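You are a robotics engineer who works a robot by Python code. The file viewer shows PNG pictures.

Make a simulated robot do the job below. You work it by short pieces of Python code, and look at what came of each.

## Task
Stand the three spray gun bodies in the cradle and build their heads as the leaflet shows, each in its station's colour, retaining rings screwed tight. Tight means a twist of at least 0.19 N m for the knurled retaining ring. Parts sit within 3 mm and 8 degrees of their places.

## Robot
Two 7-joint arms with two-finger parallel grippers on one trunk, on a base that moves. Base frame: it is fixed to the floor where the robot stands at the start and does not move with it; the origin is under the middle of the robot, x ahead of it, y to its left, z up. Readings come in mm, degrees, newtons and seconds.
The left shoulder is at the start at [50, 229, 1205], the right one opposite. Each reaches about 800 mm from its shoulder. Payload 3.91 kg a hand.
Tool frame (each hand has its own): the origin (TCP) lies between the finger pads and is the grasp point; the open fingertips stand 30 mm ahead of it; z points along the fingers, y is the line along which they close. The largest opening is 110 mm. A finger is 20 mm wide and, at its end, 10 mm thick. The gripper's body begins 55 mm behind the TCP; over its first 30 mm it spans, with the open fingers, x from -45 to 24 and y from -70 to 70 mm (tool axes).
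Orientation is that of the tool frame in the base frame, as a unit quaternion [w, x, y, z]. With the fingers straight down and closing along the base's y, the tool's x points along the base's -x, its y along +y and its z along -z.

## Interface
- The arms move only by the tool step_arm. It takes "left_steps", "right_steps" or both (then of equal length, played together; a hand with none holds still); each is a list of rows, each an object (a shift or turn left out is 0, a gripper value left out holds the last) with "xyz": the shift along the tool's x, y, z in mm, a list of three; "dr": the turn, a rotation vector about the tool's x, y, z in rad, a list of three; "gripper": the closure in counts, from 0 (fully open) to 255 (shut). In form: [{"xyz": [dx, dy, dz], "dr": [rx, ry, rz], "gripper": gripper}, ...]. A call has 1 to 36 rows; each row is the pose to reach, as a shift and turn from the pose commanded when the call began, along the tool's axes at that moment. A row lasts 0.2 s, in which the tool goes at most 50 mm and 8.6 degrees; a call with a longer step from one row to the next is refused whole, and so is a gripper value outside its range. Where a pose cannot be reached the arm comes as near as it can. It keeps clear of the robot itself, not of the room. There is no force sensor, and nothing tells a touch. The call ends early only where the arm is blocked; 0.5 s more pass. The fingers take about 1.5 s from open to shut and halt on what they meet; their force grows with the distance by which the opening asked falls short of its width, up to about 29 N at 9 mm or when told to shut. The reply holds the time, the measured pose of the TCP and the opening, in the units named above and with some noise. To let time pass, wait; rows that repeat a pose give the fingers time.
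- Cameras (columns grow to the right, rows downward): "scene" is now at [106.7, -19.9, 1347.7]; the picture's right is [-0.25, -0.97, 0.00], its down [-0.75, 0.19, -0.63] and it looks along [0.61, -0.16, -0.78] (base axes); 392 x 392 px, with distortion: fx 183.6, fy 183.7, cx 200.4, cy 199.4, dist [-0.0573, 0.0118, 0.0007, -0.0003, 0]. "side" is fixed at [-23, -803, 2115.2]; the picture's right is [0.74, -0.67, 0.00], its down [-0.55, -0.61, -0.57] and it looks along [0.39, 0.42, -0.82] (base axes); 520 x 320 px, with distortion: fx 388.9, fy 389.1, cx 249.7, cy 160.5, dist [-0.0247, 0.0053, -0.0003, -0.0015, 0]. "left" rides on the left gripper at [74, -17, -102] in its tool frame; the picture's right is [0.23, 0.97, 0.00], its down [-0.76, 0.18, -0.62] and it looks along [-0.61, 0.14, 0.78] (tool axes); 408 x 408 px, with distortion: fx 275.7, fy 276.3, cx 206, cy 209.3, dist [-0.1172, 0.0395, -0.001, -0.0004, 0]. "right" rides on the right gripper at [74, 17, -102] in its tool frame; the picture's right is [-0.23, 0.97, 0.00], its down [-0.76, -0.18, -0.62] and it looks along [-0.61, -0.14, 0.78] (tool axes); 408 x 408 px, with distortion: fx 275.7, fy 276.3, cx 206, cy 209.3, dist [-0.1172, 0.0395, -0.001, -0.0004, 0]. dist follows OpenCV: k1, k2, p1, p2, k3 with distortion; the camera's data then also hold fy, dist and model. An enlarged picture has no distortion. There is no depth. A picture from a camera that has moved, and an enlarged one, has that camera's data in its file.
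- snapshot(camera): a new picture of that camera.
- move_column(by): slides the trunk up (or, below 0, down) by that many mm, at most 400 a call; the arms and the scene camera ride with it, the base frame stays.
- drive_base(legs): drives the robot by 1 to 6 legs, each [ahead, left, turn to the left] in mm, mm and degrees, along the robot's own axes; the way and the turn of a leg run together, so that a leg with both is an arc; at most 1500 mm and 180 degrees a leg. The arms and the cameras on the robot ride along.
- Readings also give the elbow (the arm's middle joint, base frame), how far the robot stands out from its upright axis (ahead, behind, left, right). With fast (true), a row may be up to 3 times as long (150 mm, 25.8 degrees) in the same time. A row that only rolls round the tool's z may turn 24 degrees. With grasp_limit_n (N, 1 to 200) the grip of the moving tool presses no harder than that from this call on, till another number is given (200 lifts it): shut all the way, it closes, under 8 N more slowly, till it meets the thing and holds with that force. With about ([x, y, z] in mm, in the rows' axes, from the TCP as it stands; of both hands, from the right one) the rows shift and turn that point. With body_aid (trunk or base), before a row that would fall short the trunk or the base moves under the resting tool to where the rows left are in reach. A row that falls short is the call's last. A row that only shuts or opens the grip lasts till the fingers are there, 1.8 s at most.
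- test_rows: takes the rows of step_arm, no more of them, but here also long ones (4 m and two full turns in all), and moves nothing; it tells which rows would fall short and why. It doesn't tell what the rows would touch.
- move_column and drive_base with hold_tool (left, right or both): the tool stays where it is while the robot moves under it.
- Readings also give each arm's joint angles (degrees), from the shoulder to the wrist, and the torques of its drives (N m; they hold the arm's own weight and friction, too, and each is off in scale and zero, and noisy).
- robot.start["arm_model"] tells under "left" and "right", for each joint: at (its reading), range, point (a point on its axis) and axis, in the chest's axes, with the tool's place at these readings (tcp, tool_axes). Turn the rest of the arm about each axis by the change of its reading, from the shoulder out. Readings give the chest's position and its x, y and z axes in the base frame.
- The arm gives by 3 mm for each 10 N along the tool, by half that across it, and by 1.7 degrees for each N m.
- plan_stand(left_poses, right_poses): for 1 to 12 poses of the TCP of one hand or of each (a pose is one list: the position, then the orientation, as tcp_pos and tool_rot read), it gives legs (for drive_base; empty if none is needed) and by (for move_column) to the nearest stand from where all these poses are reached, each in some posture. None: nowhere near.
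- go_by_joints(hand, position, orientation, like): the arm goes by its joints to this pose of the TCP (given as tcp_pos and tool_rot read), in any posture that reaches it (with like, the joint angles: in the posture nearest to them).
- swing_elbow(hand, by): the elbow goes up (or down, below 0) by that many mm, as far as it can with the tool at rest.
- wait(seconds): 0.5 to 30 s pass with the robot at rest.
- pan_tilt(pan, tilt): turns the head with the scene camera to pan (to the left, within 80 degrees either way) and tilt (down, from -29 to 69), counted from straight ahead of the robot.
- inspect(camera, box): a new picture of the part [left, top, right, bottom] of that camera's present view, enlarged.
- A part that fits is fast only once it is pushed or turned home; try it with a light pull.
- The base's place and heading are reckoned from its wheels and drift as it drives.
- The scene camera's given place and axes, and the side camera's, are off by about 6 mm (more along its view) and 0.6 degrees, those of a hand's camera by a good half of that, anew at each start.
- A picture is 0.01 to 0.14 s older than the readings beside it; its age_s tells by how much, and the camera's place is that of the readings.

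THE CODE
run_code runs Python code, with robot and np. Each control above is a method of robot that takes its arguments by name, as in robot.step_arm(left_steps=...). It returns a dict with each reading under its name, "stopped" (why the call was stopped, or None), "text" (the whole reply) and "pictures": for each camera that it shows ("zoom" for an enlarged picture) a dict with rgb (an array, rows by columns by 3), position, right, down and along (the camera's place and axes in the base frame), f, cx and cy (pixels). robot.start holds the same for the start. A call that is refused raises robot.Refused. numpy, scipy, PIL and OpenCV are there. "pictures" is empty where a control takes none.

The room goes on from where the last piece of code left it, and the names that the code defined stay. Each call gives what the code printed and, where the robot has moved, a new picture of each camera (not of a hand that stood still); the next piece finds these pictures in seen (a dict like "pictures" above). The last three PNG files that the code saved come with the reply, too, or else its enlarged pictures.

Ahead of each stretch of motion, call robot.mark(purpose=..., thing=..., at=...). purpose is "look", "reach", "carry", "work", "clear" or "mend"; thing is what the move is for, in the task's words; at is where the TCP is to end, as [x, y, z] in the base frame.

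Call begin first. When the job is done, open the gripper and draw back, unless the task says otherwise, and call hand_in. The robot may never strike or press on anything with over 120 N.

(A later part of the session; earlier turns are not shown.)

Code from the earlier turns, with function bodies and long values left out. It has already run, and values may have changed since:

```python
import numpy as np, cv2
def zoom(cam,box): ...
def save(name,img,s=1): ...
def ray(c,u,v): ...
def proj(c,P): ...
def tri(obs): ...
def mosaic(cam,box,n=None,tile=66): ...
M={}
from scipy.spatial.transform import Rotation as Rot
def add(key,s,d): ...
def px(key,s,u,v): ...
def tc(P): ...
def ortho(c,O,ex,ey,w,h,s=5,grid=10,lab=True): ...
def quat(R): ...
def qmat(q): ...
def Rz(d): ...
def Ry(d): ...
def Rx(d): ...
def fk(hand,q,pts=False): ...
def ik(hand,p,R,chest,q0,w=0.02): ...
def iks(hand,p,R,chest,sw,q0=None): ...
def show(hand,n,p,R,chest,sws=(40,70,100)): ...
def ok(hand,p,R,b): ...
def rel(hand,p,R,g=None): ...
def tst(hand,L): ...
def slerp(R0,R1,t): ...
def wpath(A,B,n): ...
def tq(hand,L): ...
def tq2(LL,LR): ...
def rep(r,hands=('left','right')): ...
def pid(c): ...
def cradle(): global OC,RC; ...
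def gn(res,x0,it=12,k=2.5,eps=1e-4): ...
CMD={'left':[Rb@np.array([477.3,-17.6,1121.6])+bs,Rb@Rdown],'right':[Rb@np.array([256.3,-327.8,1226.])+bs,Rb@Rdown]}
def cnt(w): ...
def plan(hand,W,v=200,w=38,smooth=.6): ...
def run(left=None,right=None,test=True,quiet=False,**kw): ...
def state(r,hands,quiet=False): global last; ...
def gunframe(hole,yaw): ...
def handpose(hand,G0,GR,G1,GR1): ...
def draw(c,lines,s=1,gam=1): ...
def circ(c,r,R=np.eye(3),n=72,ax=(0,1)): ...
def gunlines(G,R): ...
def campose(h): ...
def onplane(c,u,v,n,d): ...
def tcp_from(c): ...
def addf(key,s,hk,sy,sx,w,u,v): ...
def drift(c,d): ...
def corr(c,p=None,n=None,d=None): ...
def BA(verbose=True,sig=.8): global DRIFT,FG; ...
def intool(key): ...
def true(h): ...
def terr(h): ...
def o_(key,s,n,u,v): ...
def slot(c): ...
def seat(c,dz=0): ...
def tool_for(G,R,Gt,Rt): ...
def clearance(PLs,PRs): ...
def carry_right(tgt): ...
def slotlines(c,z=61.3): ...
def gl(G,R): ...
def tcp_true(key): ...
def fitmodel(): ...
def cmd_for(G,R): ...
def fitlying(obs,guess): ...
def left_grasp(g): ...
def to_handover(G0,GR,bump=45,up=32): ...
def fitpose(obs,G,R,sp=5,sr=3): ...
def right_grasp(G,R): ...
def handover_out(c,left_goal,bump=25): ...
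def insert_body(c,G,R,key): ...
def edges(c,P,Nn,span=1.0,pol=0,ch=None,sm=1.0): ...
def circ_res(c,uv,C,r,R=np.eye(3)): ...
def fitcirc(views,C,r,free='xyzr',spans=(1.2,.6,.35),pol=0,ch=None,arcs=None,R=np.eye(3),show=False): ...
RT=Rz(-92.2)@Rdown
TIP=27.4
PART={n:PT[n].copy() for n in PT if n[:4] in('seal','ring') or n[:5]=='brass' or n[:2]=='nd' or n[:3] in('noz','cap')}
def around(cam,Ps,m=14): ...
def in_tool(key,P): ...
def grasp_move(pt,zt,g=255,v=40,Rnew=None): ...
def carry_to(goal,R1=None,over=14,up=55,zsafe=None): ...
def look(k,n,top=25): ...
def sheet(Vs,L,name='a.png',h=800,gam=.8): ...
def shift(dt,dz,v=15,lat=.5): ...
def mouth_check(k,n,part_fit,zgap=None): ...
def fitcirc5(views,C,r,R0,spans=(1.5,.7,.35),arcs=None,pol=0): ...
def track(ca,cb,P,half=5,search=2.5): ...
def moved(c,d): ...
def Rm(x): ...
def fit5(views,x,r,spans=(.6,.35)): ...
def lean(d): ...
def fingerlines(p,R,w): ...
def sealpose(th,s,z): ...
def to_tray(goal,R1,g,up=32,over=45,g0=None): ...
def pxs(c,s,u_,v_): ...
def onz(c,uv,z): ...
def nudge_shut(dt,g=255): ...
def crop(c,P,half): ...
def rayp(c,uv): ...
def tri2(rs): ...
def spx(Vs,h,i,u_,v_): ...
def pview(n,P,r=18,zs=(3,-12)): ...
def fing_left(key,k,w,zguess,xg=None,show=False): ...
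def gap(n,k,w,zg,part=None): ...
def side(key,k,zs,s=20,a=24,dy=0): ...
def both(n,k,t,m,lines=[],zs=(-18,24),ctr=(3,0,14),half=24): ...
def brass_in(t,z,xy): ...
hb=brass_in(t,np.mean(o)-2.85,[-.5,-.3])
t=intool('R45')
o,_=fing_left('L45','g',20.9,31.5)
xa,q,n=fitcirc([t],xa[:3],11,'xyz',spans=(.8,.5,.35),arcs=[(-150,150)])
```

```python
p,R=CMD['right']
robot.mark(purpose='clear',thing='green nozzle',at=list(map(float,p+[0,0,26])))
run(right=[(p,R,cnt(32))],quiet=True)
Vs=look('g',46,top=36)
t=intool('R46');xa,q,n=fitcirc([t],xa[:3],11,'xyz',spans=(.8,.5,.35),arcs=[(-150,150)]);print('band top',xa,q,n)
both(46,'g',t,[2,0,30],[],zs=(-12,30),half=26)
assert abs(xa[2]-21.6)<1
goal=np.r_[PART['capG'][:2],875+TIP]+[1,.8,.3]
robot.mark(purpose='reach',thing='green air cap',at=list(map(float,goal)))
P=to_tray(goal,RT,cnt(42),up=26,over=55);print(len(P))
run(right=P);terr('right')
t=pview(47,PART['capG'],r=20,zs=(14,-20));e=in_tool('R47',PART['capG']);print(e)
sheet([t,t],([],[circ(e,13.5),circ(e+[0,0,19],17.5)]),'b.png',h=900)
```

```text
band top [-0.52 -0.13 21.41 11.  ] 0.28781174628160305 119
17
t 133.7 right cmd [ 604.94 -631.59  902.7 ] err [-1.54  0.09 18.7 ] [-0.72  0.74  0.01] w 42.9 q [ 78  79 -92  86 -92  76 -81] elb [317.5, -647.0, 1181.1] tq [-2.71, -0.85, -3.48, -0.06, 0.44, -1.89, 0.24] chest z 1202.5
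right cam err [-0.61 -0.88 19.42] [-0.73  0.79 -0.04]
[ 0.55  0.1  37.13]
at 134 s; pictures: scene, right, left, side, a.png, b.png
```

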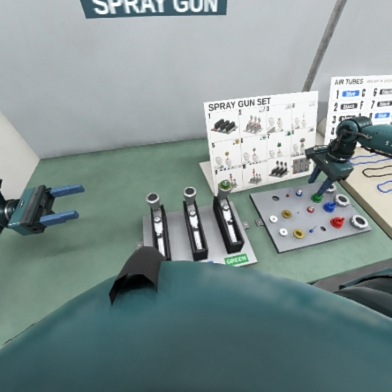

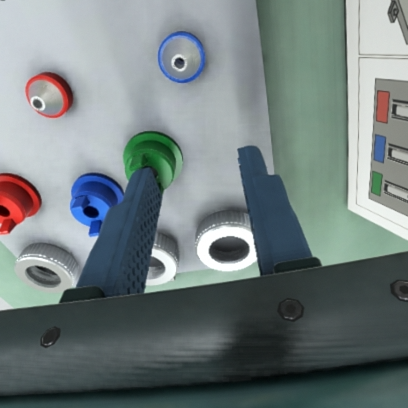

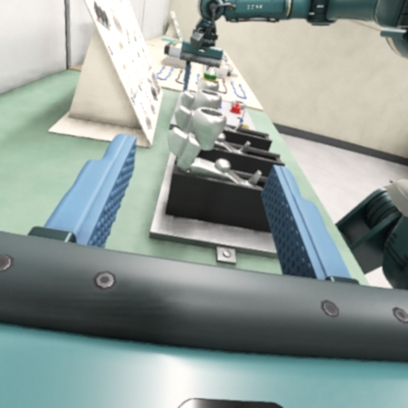

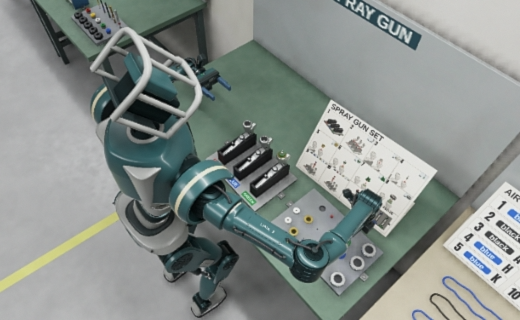

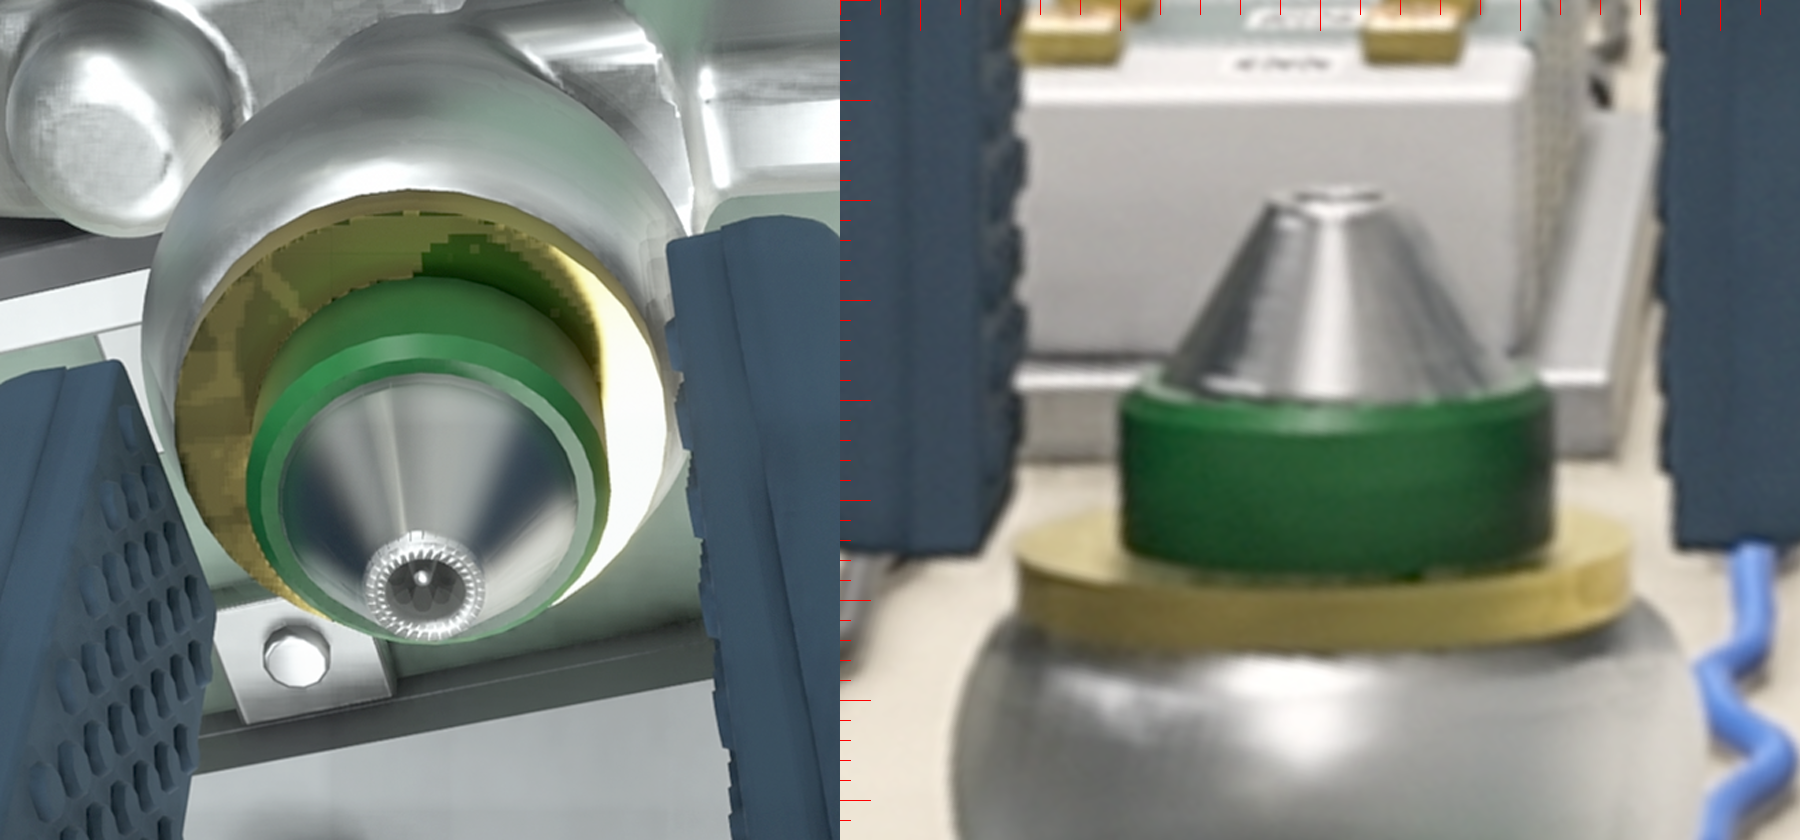

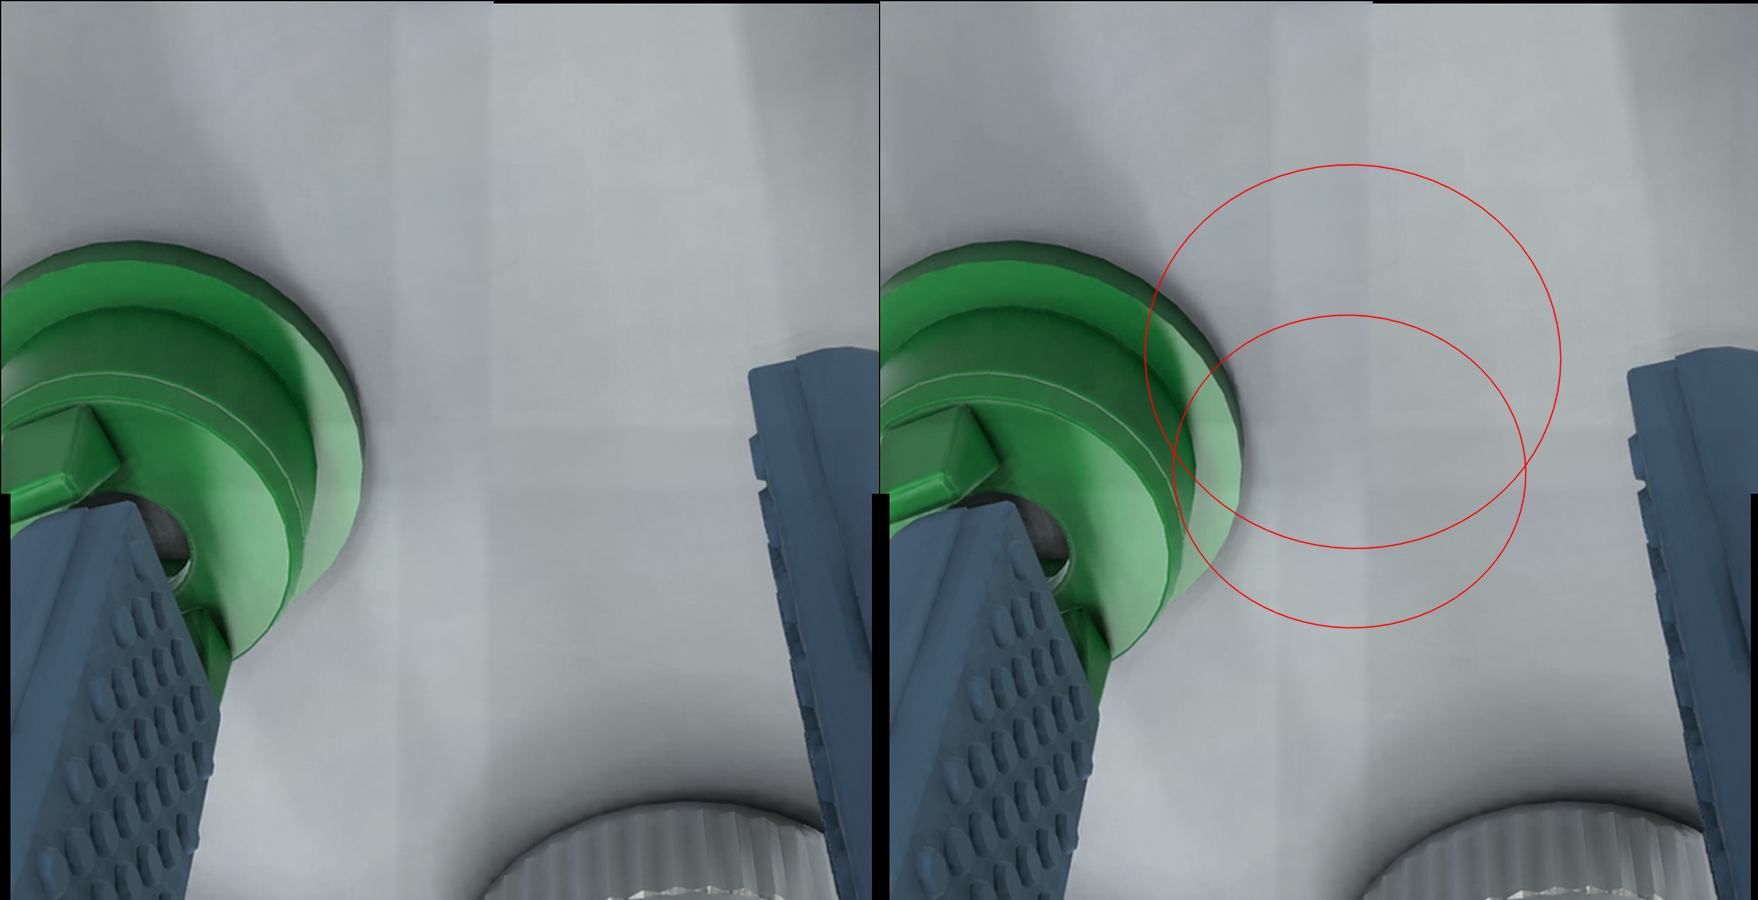

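```python
p,R=CMD['right']
robot.mark(purpose='mend',thing='green air cap',at=list(map(float,p+[0,0,30])))
run(right=plan('right',[(p+[-1,0,30],R,dict(v=90))],smooth=.2));terr('right')
M['R48']=mosaic('right',[0,20,300,300]);c=corr(M['R48'])
L=[]
for k in PART:
    r_={'ca':13.5,'ri':25,'no':3.3}.get(k[:2])
    if r_ and k!='nozG': L.append(circ(PART[k],r_))
sheet([c],L,'a.png',h=1400)
print({k:np.round(v,1).tolist() for k,v in PART.items() if k[:2] in('ca','ri')})
```

```text
t 134.8 right cmd [ 603.94 -631.59  932.7 ] err [ 0.16 -0.21  1.1 ] [-0.08  0.08  0.01] w 41.9 q [ 79  80 -91  88 -92  78 -80] elb [310.7, -651.4, 1186.4] tq [8.02, 3.78, 5.83, -0.38, 0.14, 0.03, -0.02] chest z 1203.2
right cam err [-0.88 -0.59  1.33] [0.12 0.23 0.  ]
{'capB': [528.1, -647.6, 884.8], 'capG': [603.9, -632.4, 885.0], 'capR': [470.1, -630.9, 884.6], 'ring1': [451.4, -699.2, 883.4], 'ring2': [539.6, -707.7, 883.3], 'ring3': [604.5, -705.6, 882.7]}
at 135 s; pictures: scene, right, left, side, a.png
```

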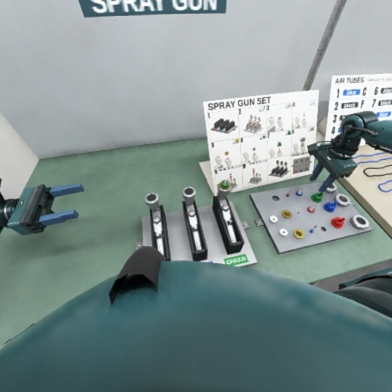

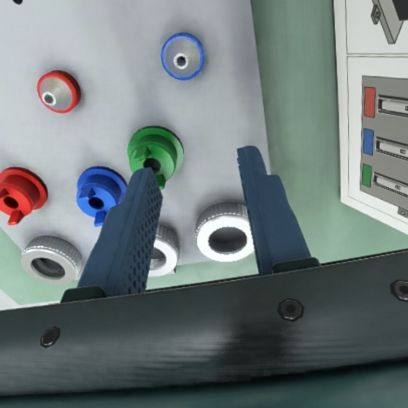

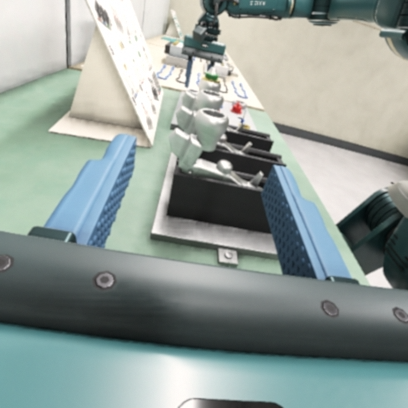

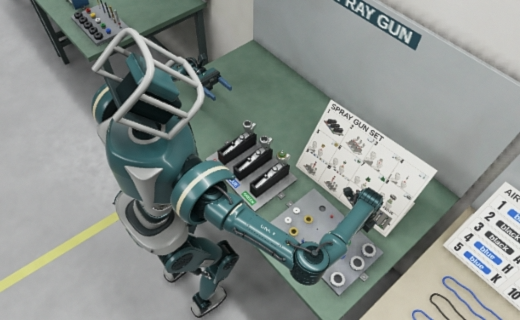

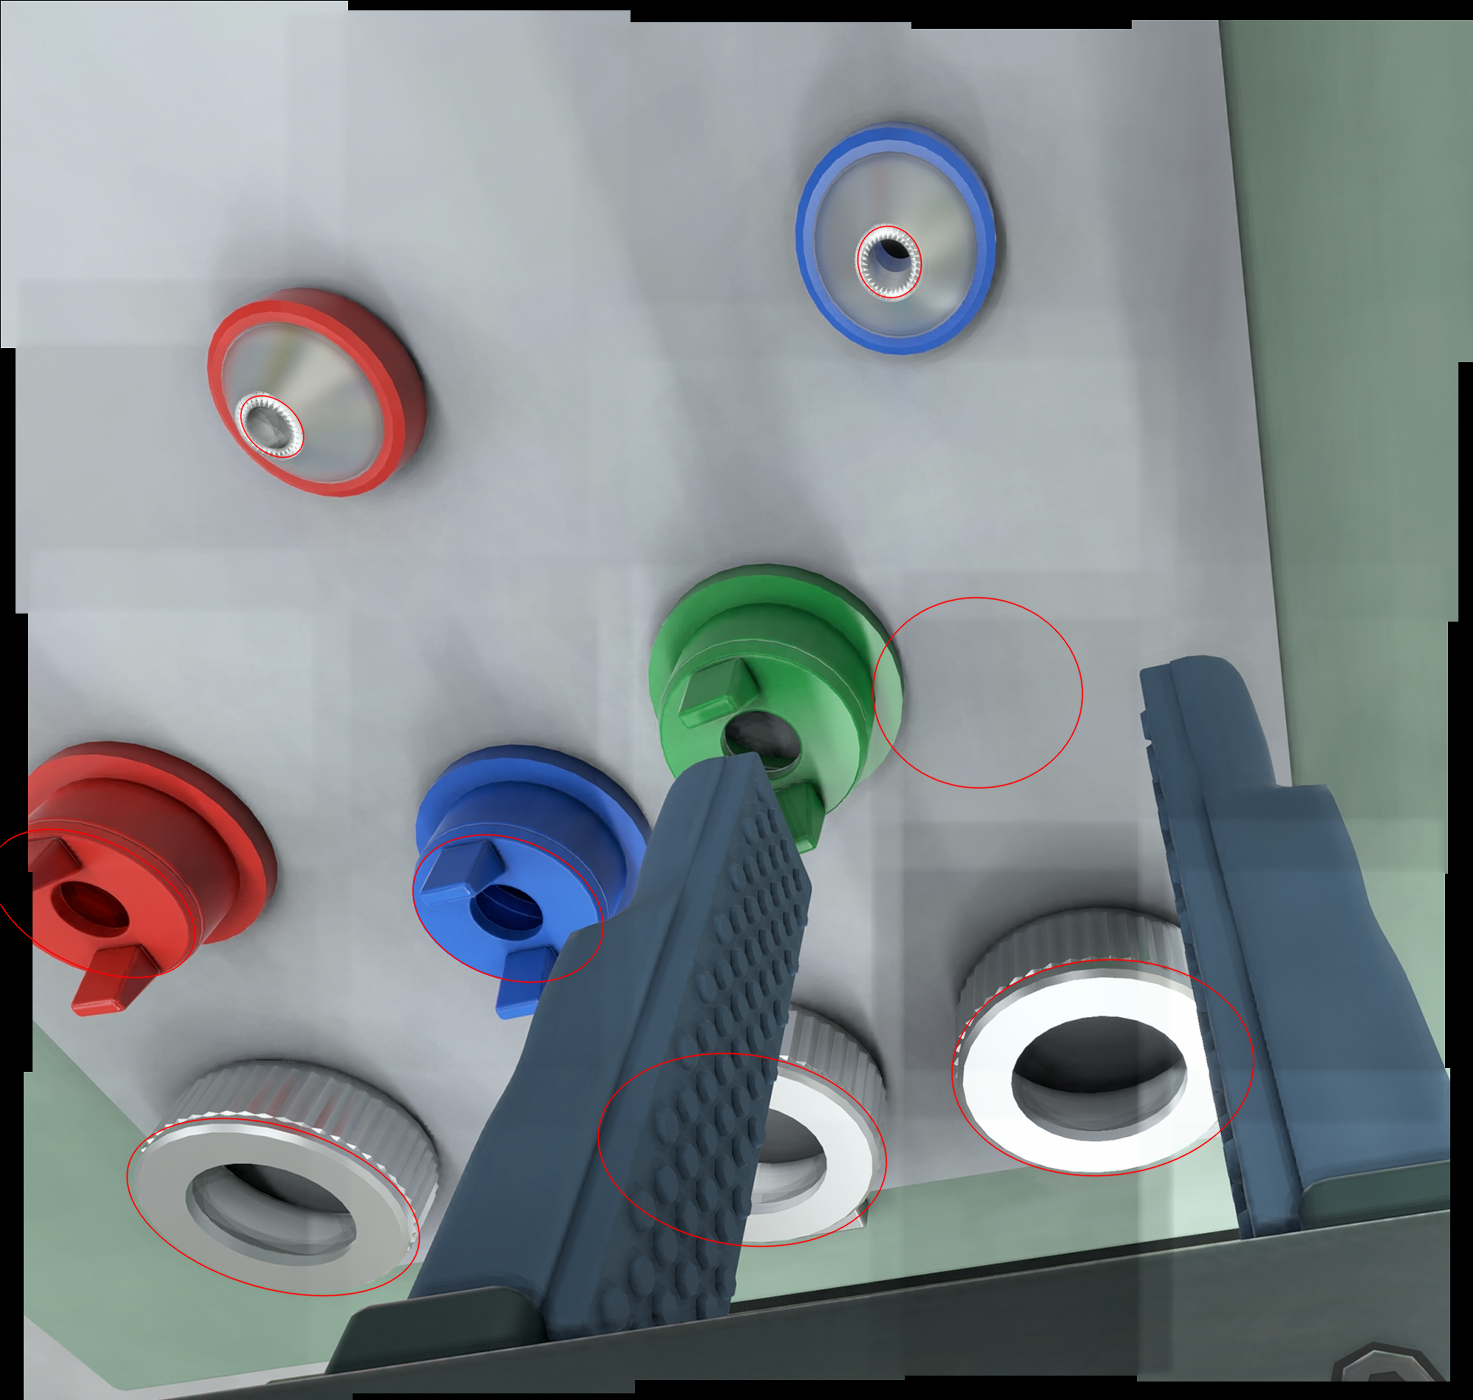

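```python
t=intool('R48');s=1400/t['rgb'].shape[0]
ztray=in_tool('R48',[576,-639,866])[2];print('tray z in tool',ztray)
h0=onz(t,pxs(t,s,762,742),ztray-19);print(h0)
xh,q,n=fitcirc([t],h0,5,'xyr',spans=(1,.6,.35),arcs=[(-110,110)]);print('hole',xh,q,n)
xf,q,n=fitcirc([t],np.r_[xh[:2],ztray],17.5,'xyr',spans=(1.2,.6,.35),arcs=[(-90,90)]);print('foot',xf,q,n)
def oview(t,C,half=22,s=18,gam=.7):
    a=np.arange(-half,half,1/s)
    Pp=np.array(C)+a[None,:,None]*np.array([0,1.,0])+a[:,None,None]*np.array([-1.,0,0])
    uv=proj(t,Pp.reshape(-1,3)).reshape(len(a),len(a),2).astype(np.float32)
    im=cv2.remap((255*(t['rgb']/255.)**gam).astype(np.uint8),uv[...,0],uv[...,1],cv2.INTER_CUBIC)
    h=len(a)//2;cv2.line(im,(h,0),(h,2*h),(255,0,0),1);cv2.line(im,(0,h),(2*h,h),(255,0,0),1);return im
save('a.png',np.hstack([oview(t,xh[:3]),oview(t,xh[:3]-[0,0,9])]))
pt,Rt=tcp_true('R48');print(pt+Rt@xh[:3])
```

```text
tray z in tool 68.12100710193496
[ -0.12 -28.19  49.12]
hole [ -0.73 -28.55  49.12   5.4 ] 0.6409305427599188 117
foot [ -1.14 -28.8   68.12  17.97] 0.2879777628230988 102
[ 574.3  -631.7   885.02]
at 135 s; pictures: a.png
```

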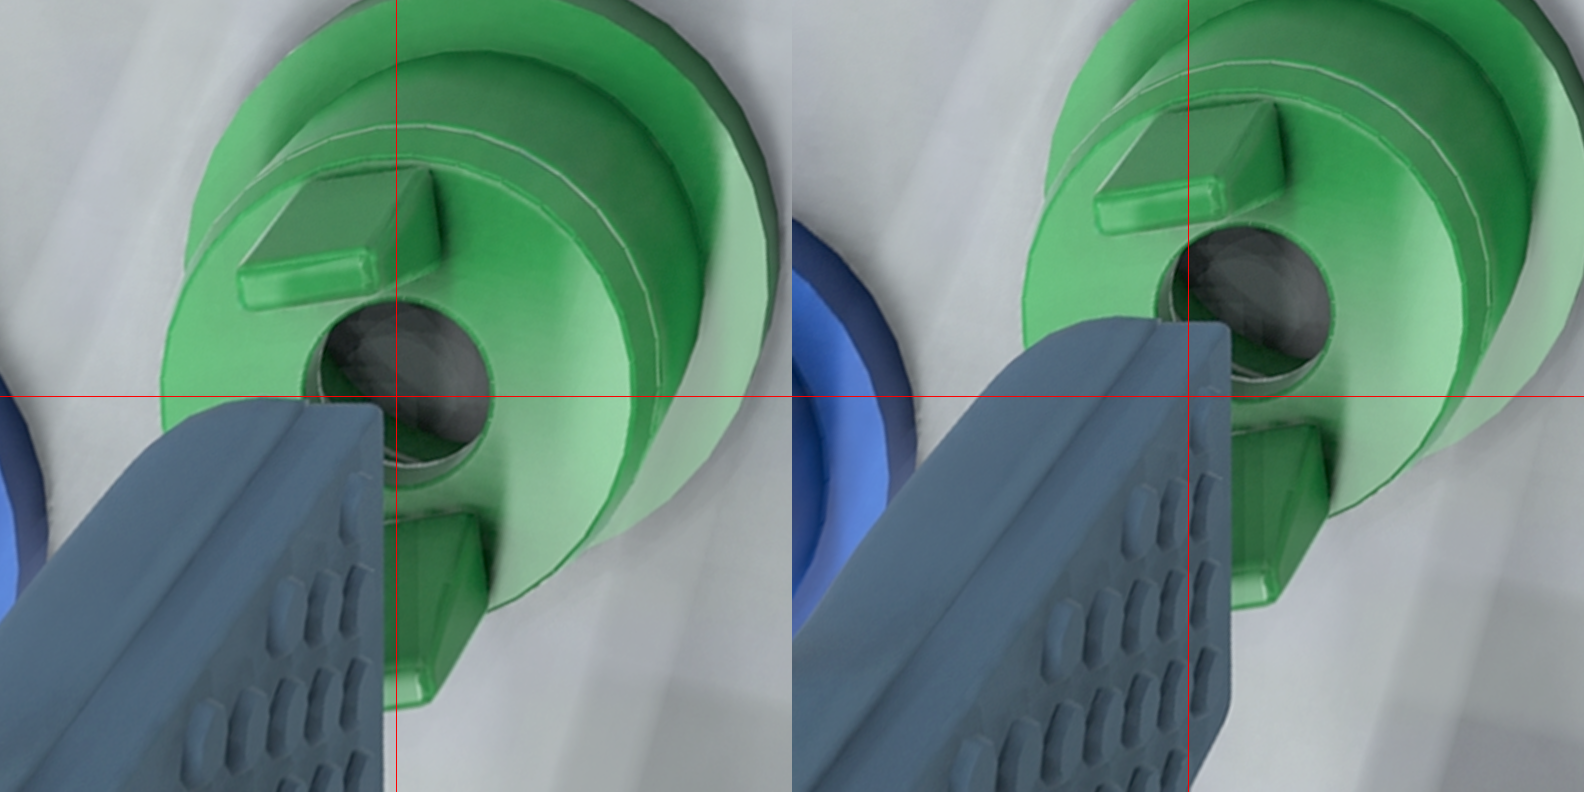

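```python
p,R=CMD['right'];R1=Rz(7.5)@RT;print(np.degrees(Rot.from_matrix(R1@RT.T).as_rotvec()))
PART['capG']=pt+Rt@xh[:3]
goal=p+R@np.array([xh[0],xh[1],0]);goal[2]=875+TIP+.2
robot.mark(purpose='reach',thing='green air cap',at=list(map(float,goal)))
run(right=plan('right',[(np.r_[goal[:2],p[2]-1],R1,dict(v=90,g=cnt(37))),(goal,R1,dict(v=60))],smooth=.35));terr('right')
t=pview(49,PART['capG'],r=20,zs=(14,-20));e=in_tool('R49',PART['capG']);print(e)
xh,q,n=fitcirc([t],e,5.4,'xy',spans=(1.5,.6,.35));print('hole',xh,q,n)
xf,q,n=fitcirc([t],xh[:3]+[0,0,19],18,'xy',spans=(1.2,.6,.35),arcs=[(-70,70)]);print('foot',xf,q,n)
save('a.png',np.hstack([oview(t,xh[:3]),oview(t,xh[:3]-[0,0,9])]))
```

```text
[0.  0.  7.5]
t 136.2 right cmd [ 575.38 -631.22  902.6 ] err [-1.78  2.62  0.  ] [ 0.    0.   -0.19] w 36.8 q [ 74  84 -93  93 -93  72 -86] elb [290.5, -652.5, 1187.7] tq [6.44, 4.15, 5.38, -0.12, 0.03, -0.08, 0.04] chest z 1203.3
right cam err [-3.02  1.77  0.34] [ 0.05  0.03 -0.07]
[-2.44  1.74 17.91]
hole [-1.53  1.45 17.91  5.4 ] 0.4110577353921262 106
foot [-2.17  1.27 36.91 18.  ] 0.27957730478477794 113
at 136 s; pictures: scene, right, side, a.png
```

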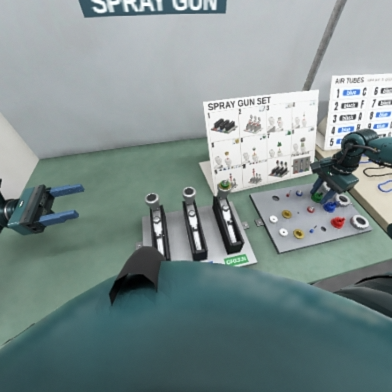

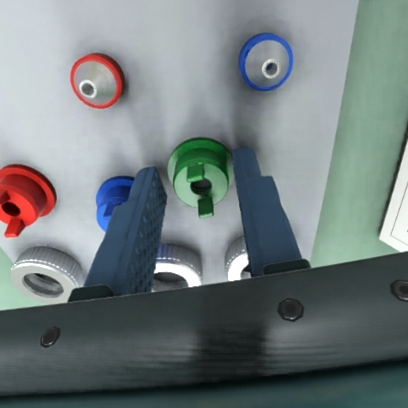

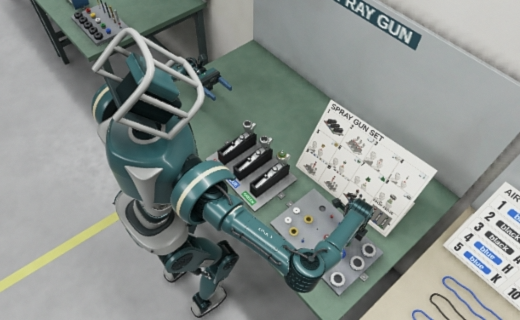

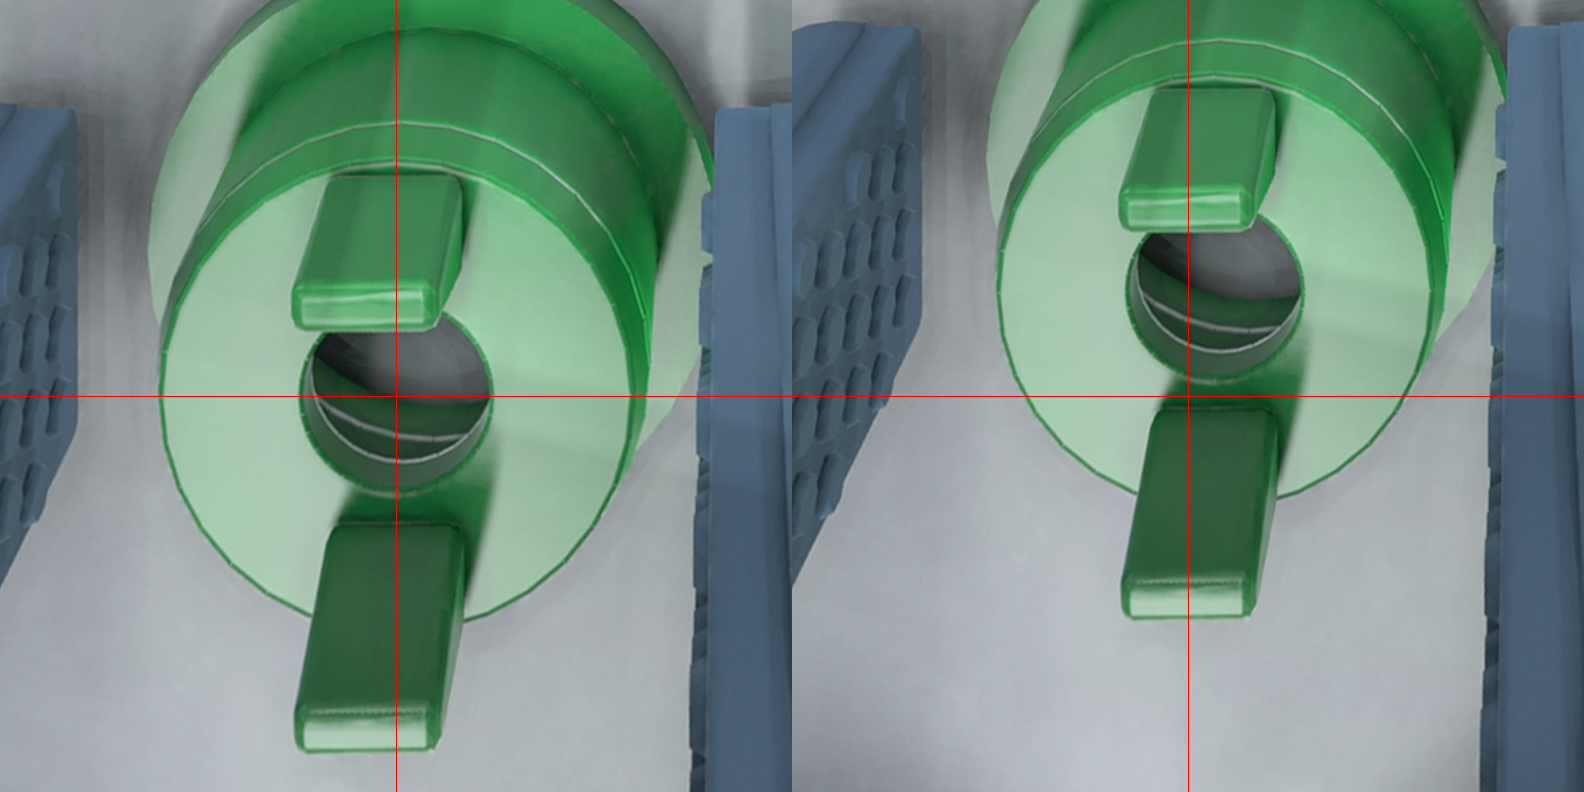

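```python
run(right=nudge_shut([-1.2,1.1,2.3]));terr('right')
t=pview(50,PART['capG'],r=20,zs=(14,-20))
def cap_in(t,e):
    x,q,n=fitcirc([t],e,13.1,'xyz',spans=(1.2,.6,.35),arcs=[(100,260)]);
    a,q,n=fitcirc([t],e,5.4,'xy',spans=(1.5,.6,.35))
    b,q,n=fitcirc([t],a[:3],13.1,'xyr',spans=(.5,.35));print('top face',b,round(q,2),n)
    f,q,n=fitcirc([t],b[:3]+[0,0,19],18,'xy',spans=(1.2,.6,.35),arcs=[(-60,60)]);print('hole',a,'foot',f,round(q,2),n)
    return a[:3],f[:3]
a,f=cap_in(t,np.array([-.5,0,15.6]))
save('a.png',np.hstack([oview(t,a),oview(t,a-[0,0,9])]))
```

```text
t 136.9 right cmd [ 576.58 -632.31  900.3 ] err [-0.48  1.51  1.9 ] [ 0.    0.   -0.19] w 27.1 q [ 74  84 -93  92 -93  72 -87] elb [290.2, -654.8, 1187.2] tq [6.54, 4.51, 5.52, 0.22, 0.07, -0.04, 0.09] chest z 1203.3
right cam err [-2.14  0.95  0.33] [-0.01  0.08 -0.09]
top face [ 0.6  -0.04 15.6  12.88] 0.42 106
hole [ 0.6  -0.05 15.6   5.4 ] foot [-0.15 -0.18 34.6  18.  ] 0.35 116
at 137 s; pictures: scene, right, side, a.png
```

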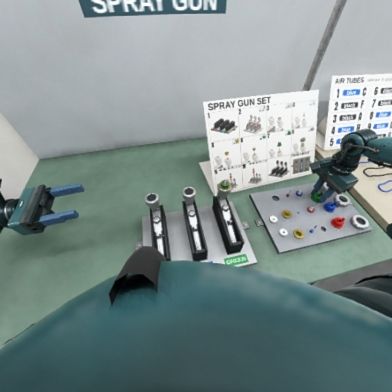

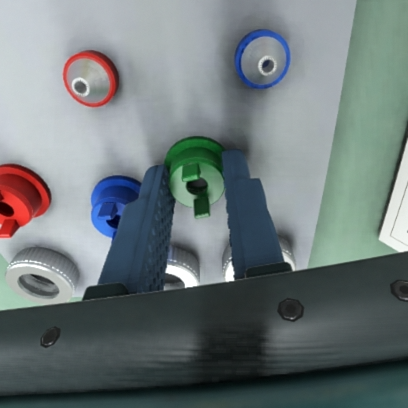

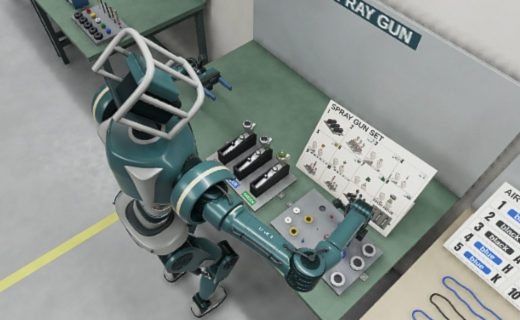

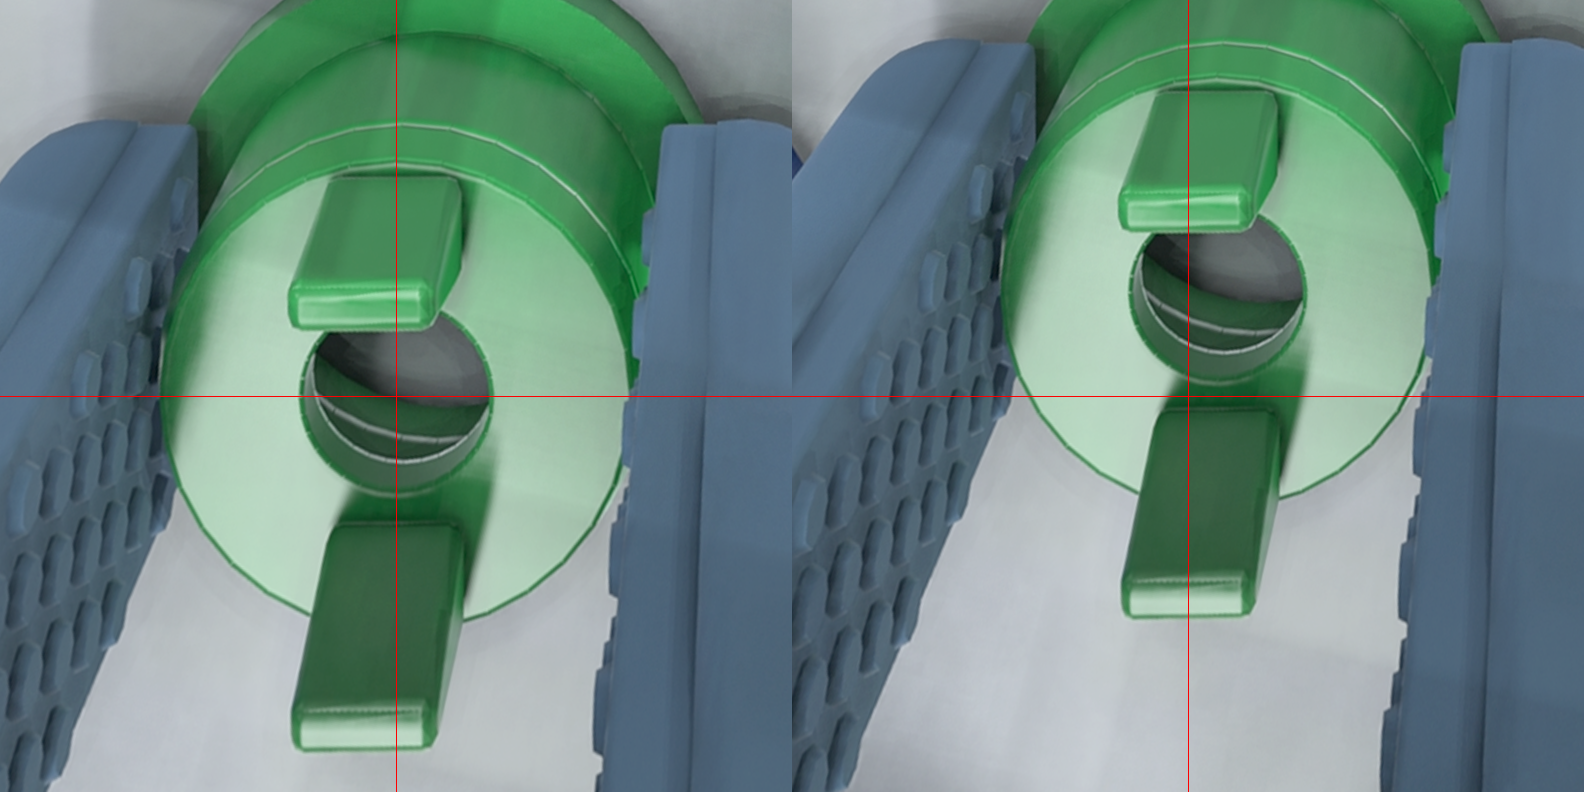

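```python
goal=np.array([599.55,-285.8,997+22+34.3])
robot.mark(purpose='carry',thing='green air cap',at=list(map(float,np.r_[goal[:2],1034])))
run(right=carry_to(goal,RT,over=14));terr('right')
Vs=look('g',51,top=48)
t=intool('R51');o,_=fing_left('L51','g',27.1,57);print(o)
a,f=cap_in(t,a)
both(51,'g',t,[2,0,46],[],zs=(-2,48),half=30)
```

```text
t 140.6 right cmd [ 599.55 -285.8  1053.3 ] err [-0.55 -0.7   1.1 ] [ 0.08 -0.24  0.09] w 27.1 q [ 90  46 -83 114 -87  97 -19] elb [472.5, -558.6, 1210.6] tq [10.46, 0.26, 5.29, -0.72, -0.03, -0.13, -0.01] chest z 1203.6
right cam err [-0.71 -0.32 -0.  ] [ 0.2  -0.12 -0.04]
[np.float64(56.09999999999979), np.float64(56.499999999999794)]
top face [ 0.4  -0.01 15.6  12.94] 0.72 95
hole [ 0.44 -0.02 15.6   5.4 ] foot [-0.08 -0.16 34.6  18.  ] 0.37 119
at 141 s; pictures: scene, right, side, a.png
```

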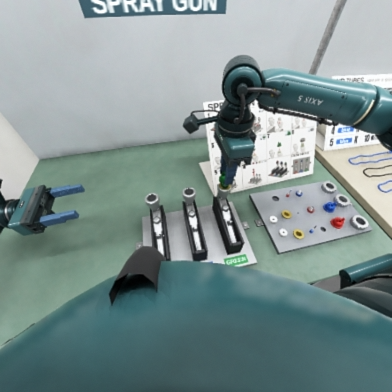

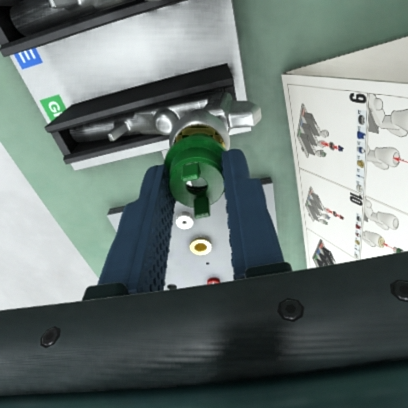

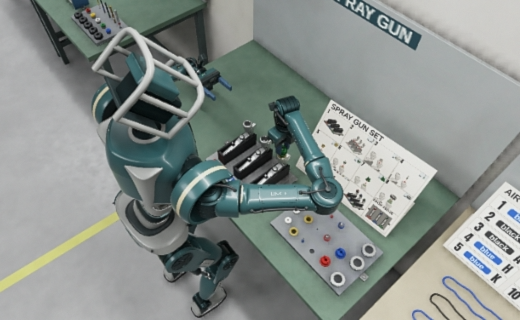

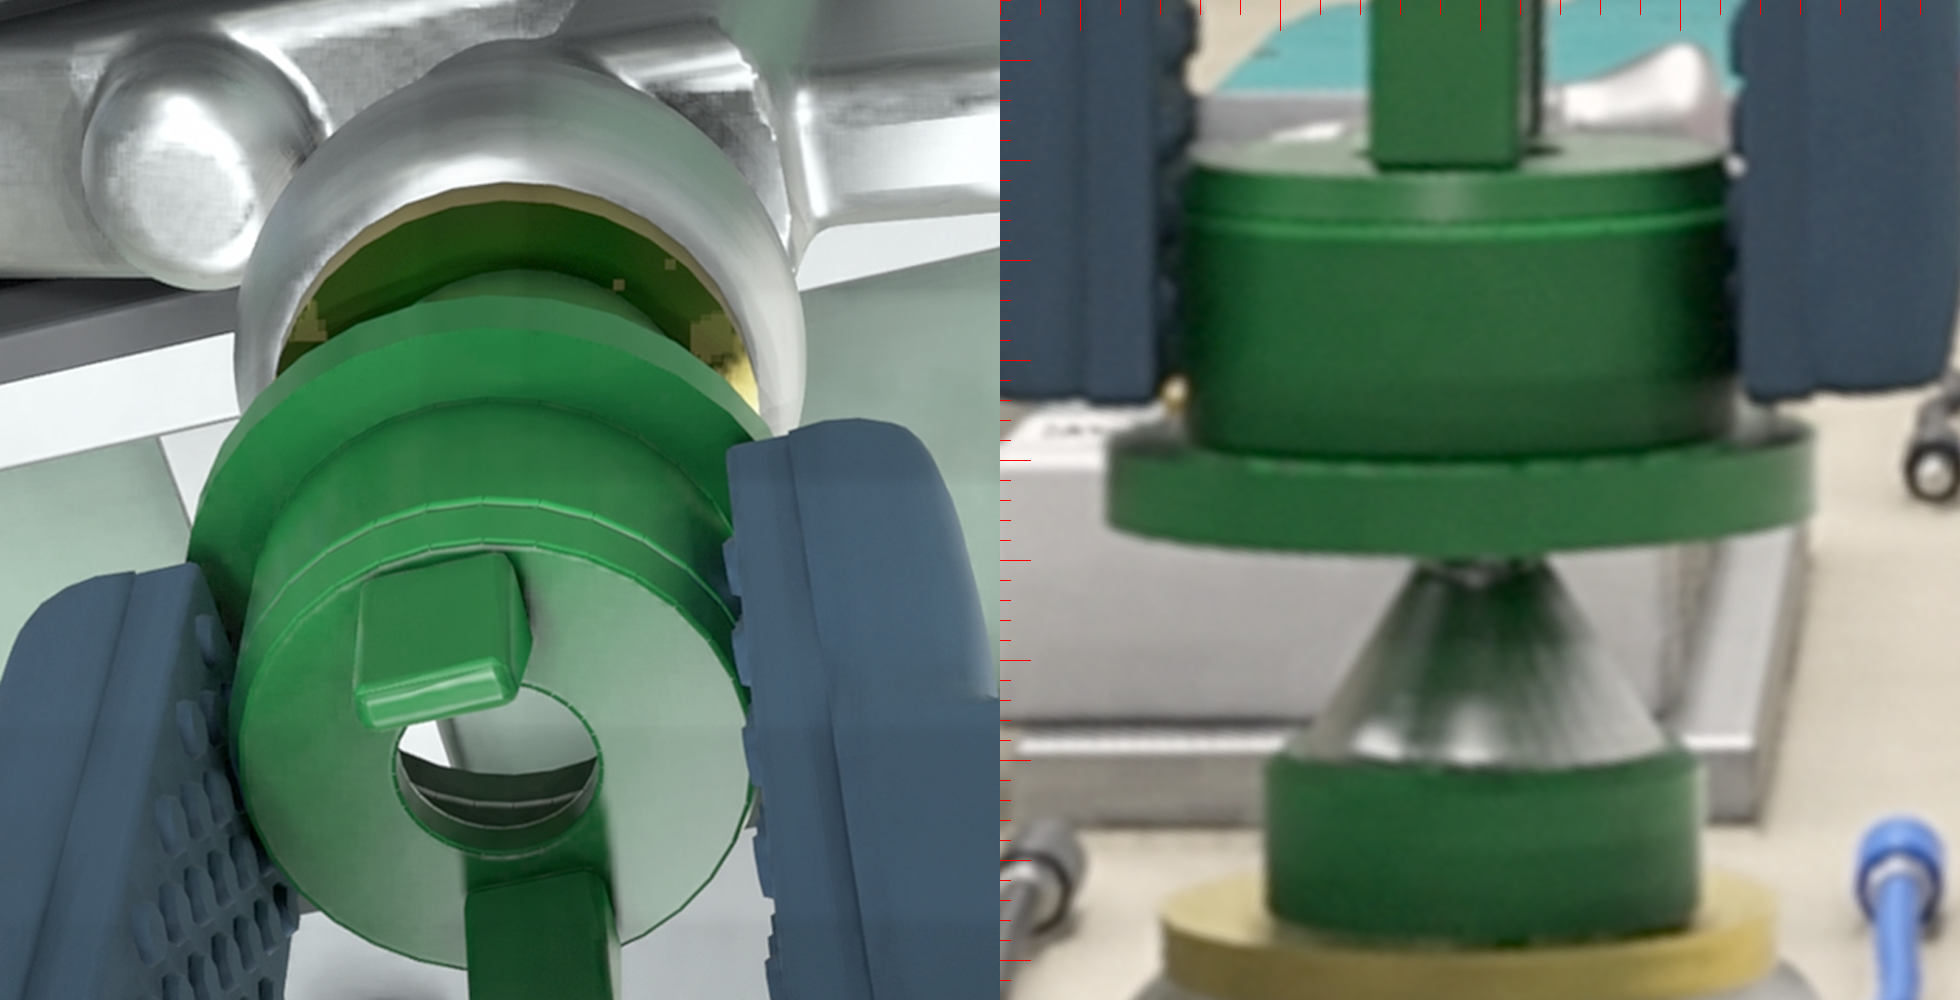

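```python
def noz_in(t,z,xy=(0,0)):
    b,q,n=fitcirc([t],np.r_[xy,z],15.5,'xy',spans=(1.5,.7,.35),arcs=[(-60,60)],pol=1);print('brass foot',b,round(q,2),n)
    a,q,n=fitcirc([t],np.r_[b[:2],z-3.1],11,'xy',spans=(1.,.5,.35),arcs=[(-35,35)],pol=-1);print('band foot',a,round(q,2),n)
    return a[:3],b[:3]
na,nb=noz_in(t,56.45,(0,.5))
f,q,n=fitcirc([t],[0,0,34.4],17.75,'xy',spans=(1.2,.6,.35),arcs=[(-60,60)]);print('cap foot',f,q)
a,q,n=fitcirc([t],[0,0,16.0],5.4,'xy',spans=(1.2,.6,.35));print('cap hole',a,q)
both(51,'g',t,[2,0,46],[circ(na,11),circ(nb,15.5),circ(f[:3],17.75)],zs=(-2,48),half=30)
```

```text
brass foot [ 0.06  0.26 56.45 15.5 ] 0.23 120
band foot [ 0.24  0.89 53.35 11.  ] 0.16 104
cap foot [ 0.3  -0.13 34.4  17.75] 0.3351232301346766
cap hole [ 0.16 -0.08 16.    5.4 ] 1.1077959131836526
at 141 s; pictures: a.png
```

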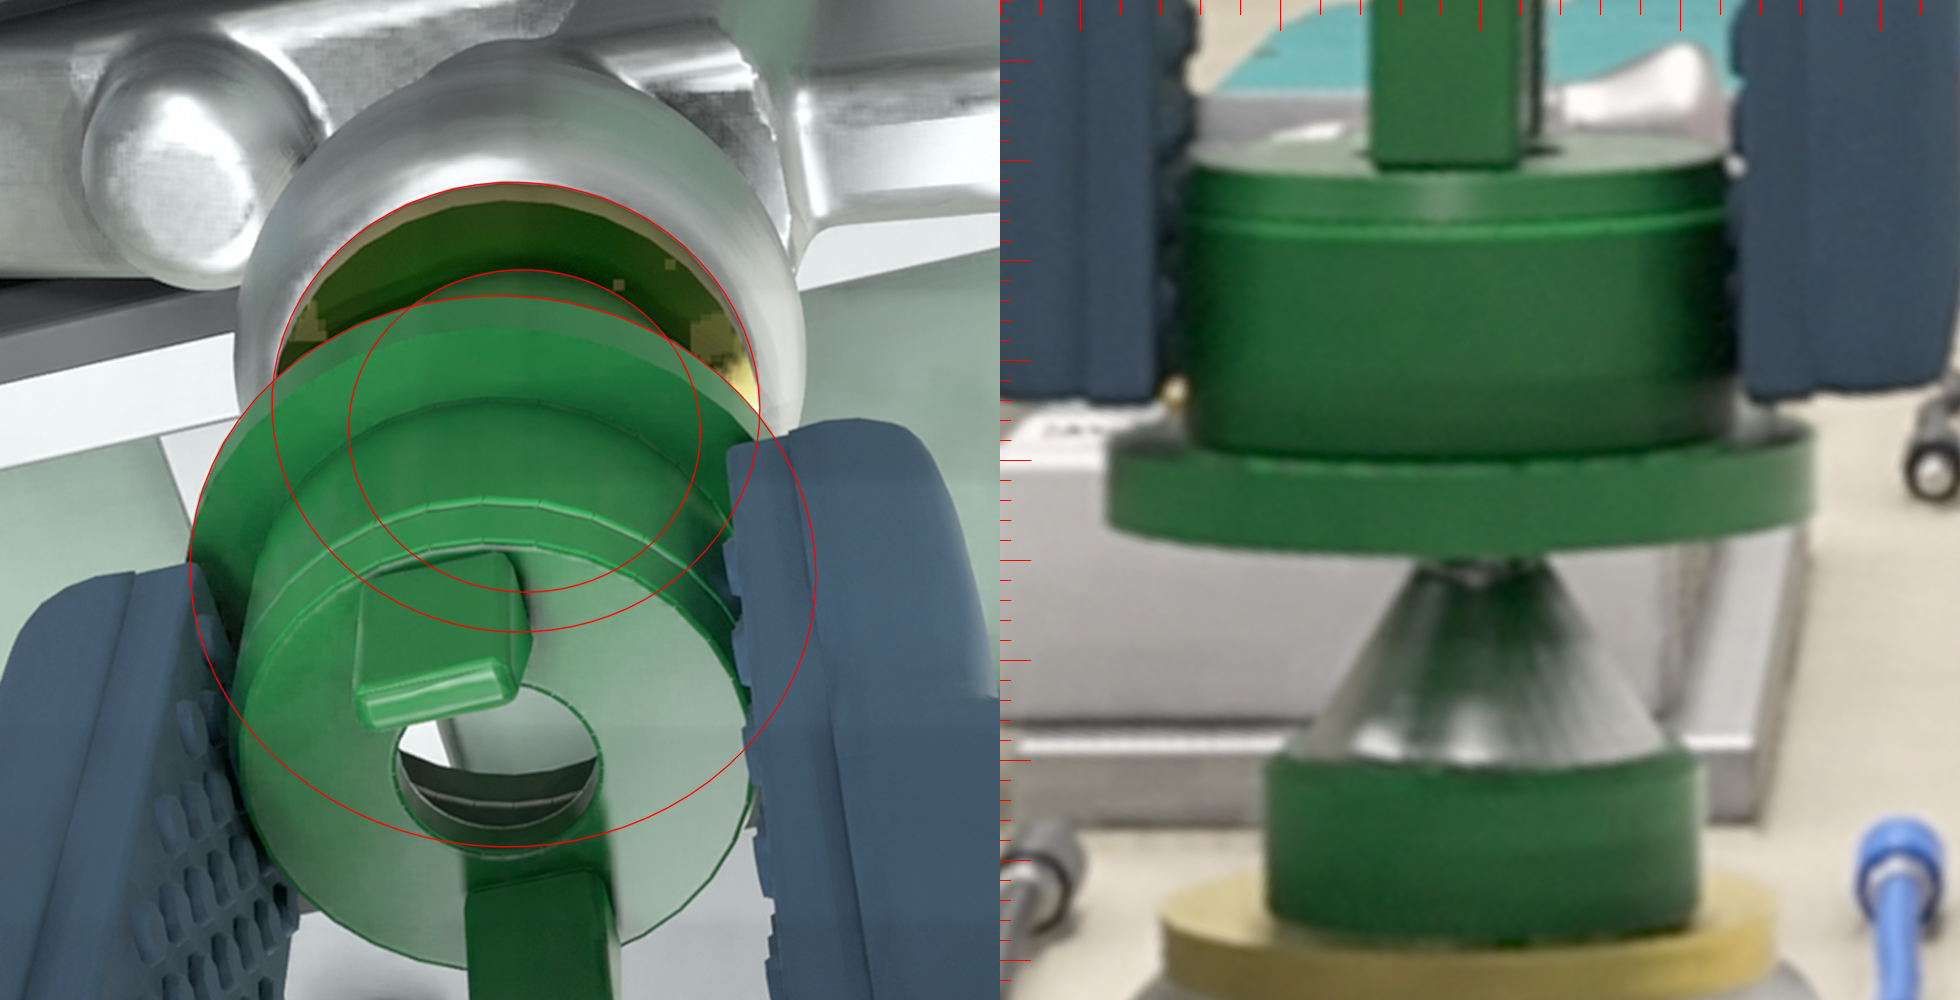

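```python
run(right=shift([-.05,.9],18.7,v=24,lat=.25));terr('right')
Vs=look('g',52,top=36)
t=intool('R52');o,_=fing_left('L52','g',27.1,37.6);print(o)
both(52,'g',t,[2,0,30],[],zs=(-10,34),half=30)
```

```text
t 142.2 right cmd [ 600.45 -285.88 1034.6 ] err [-0.55  0.58  0.4 ] [ 0.08 -0.24  0.09] w 27.1 q [ 88  46 -84 114 -89  95 -19] elb [468.7, -555.6, 1199.9] tq [9.65, 0.51, 4.89, -0.67, -0.01, -0.09, 0.0] chest z 1203.6
right cam err [-1.43 -1.33 -0.3 ] [ 0.11 -0.15  0.06]
[np.float64(36.59999999999979), np.float64(36.89999999999979)]
at 142 s; pictures: scene, right, side, a.png
```

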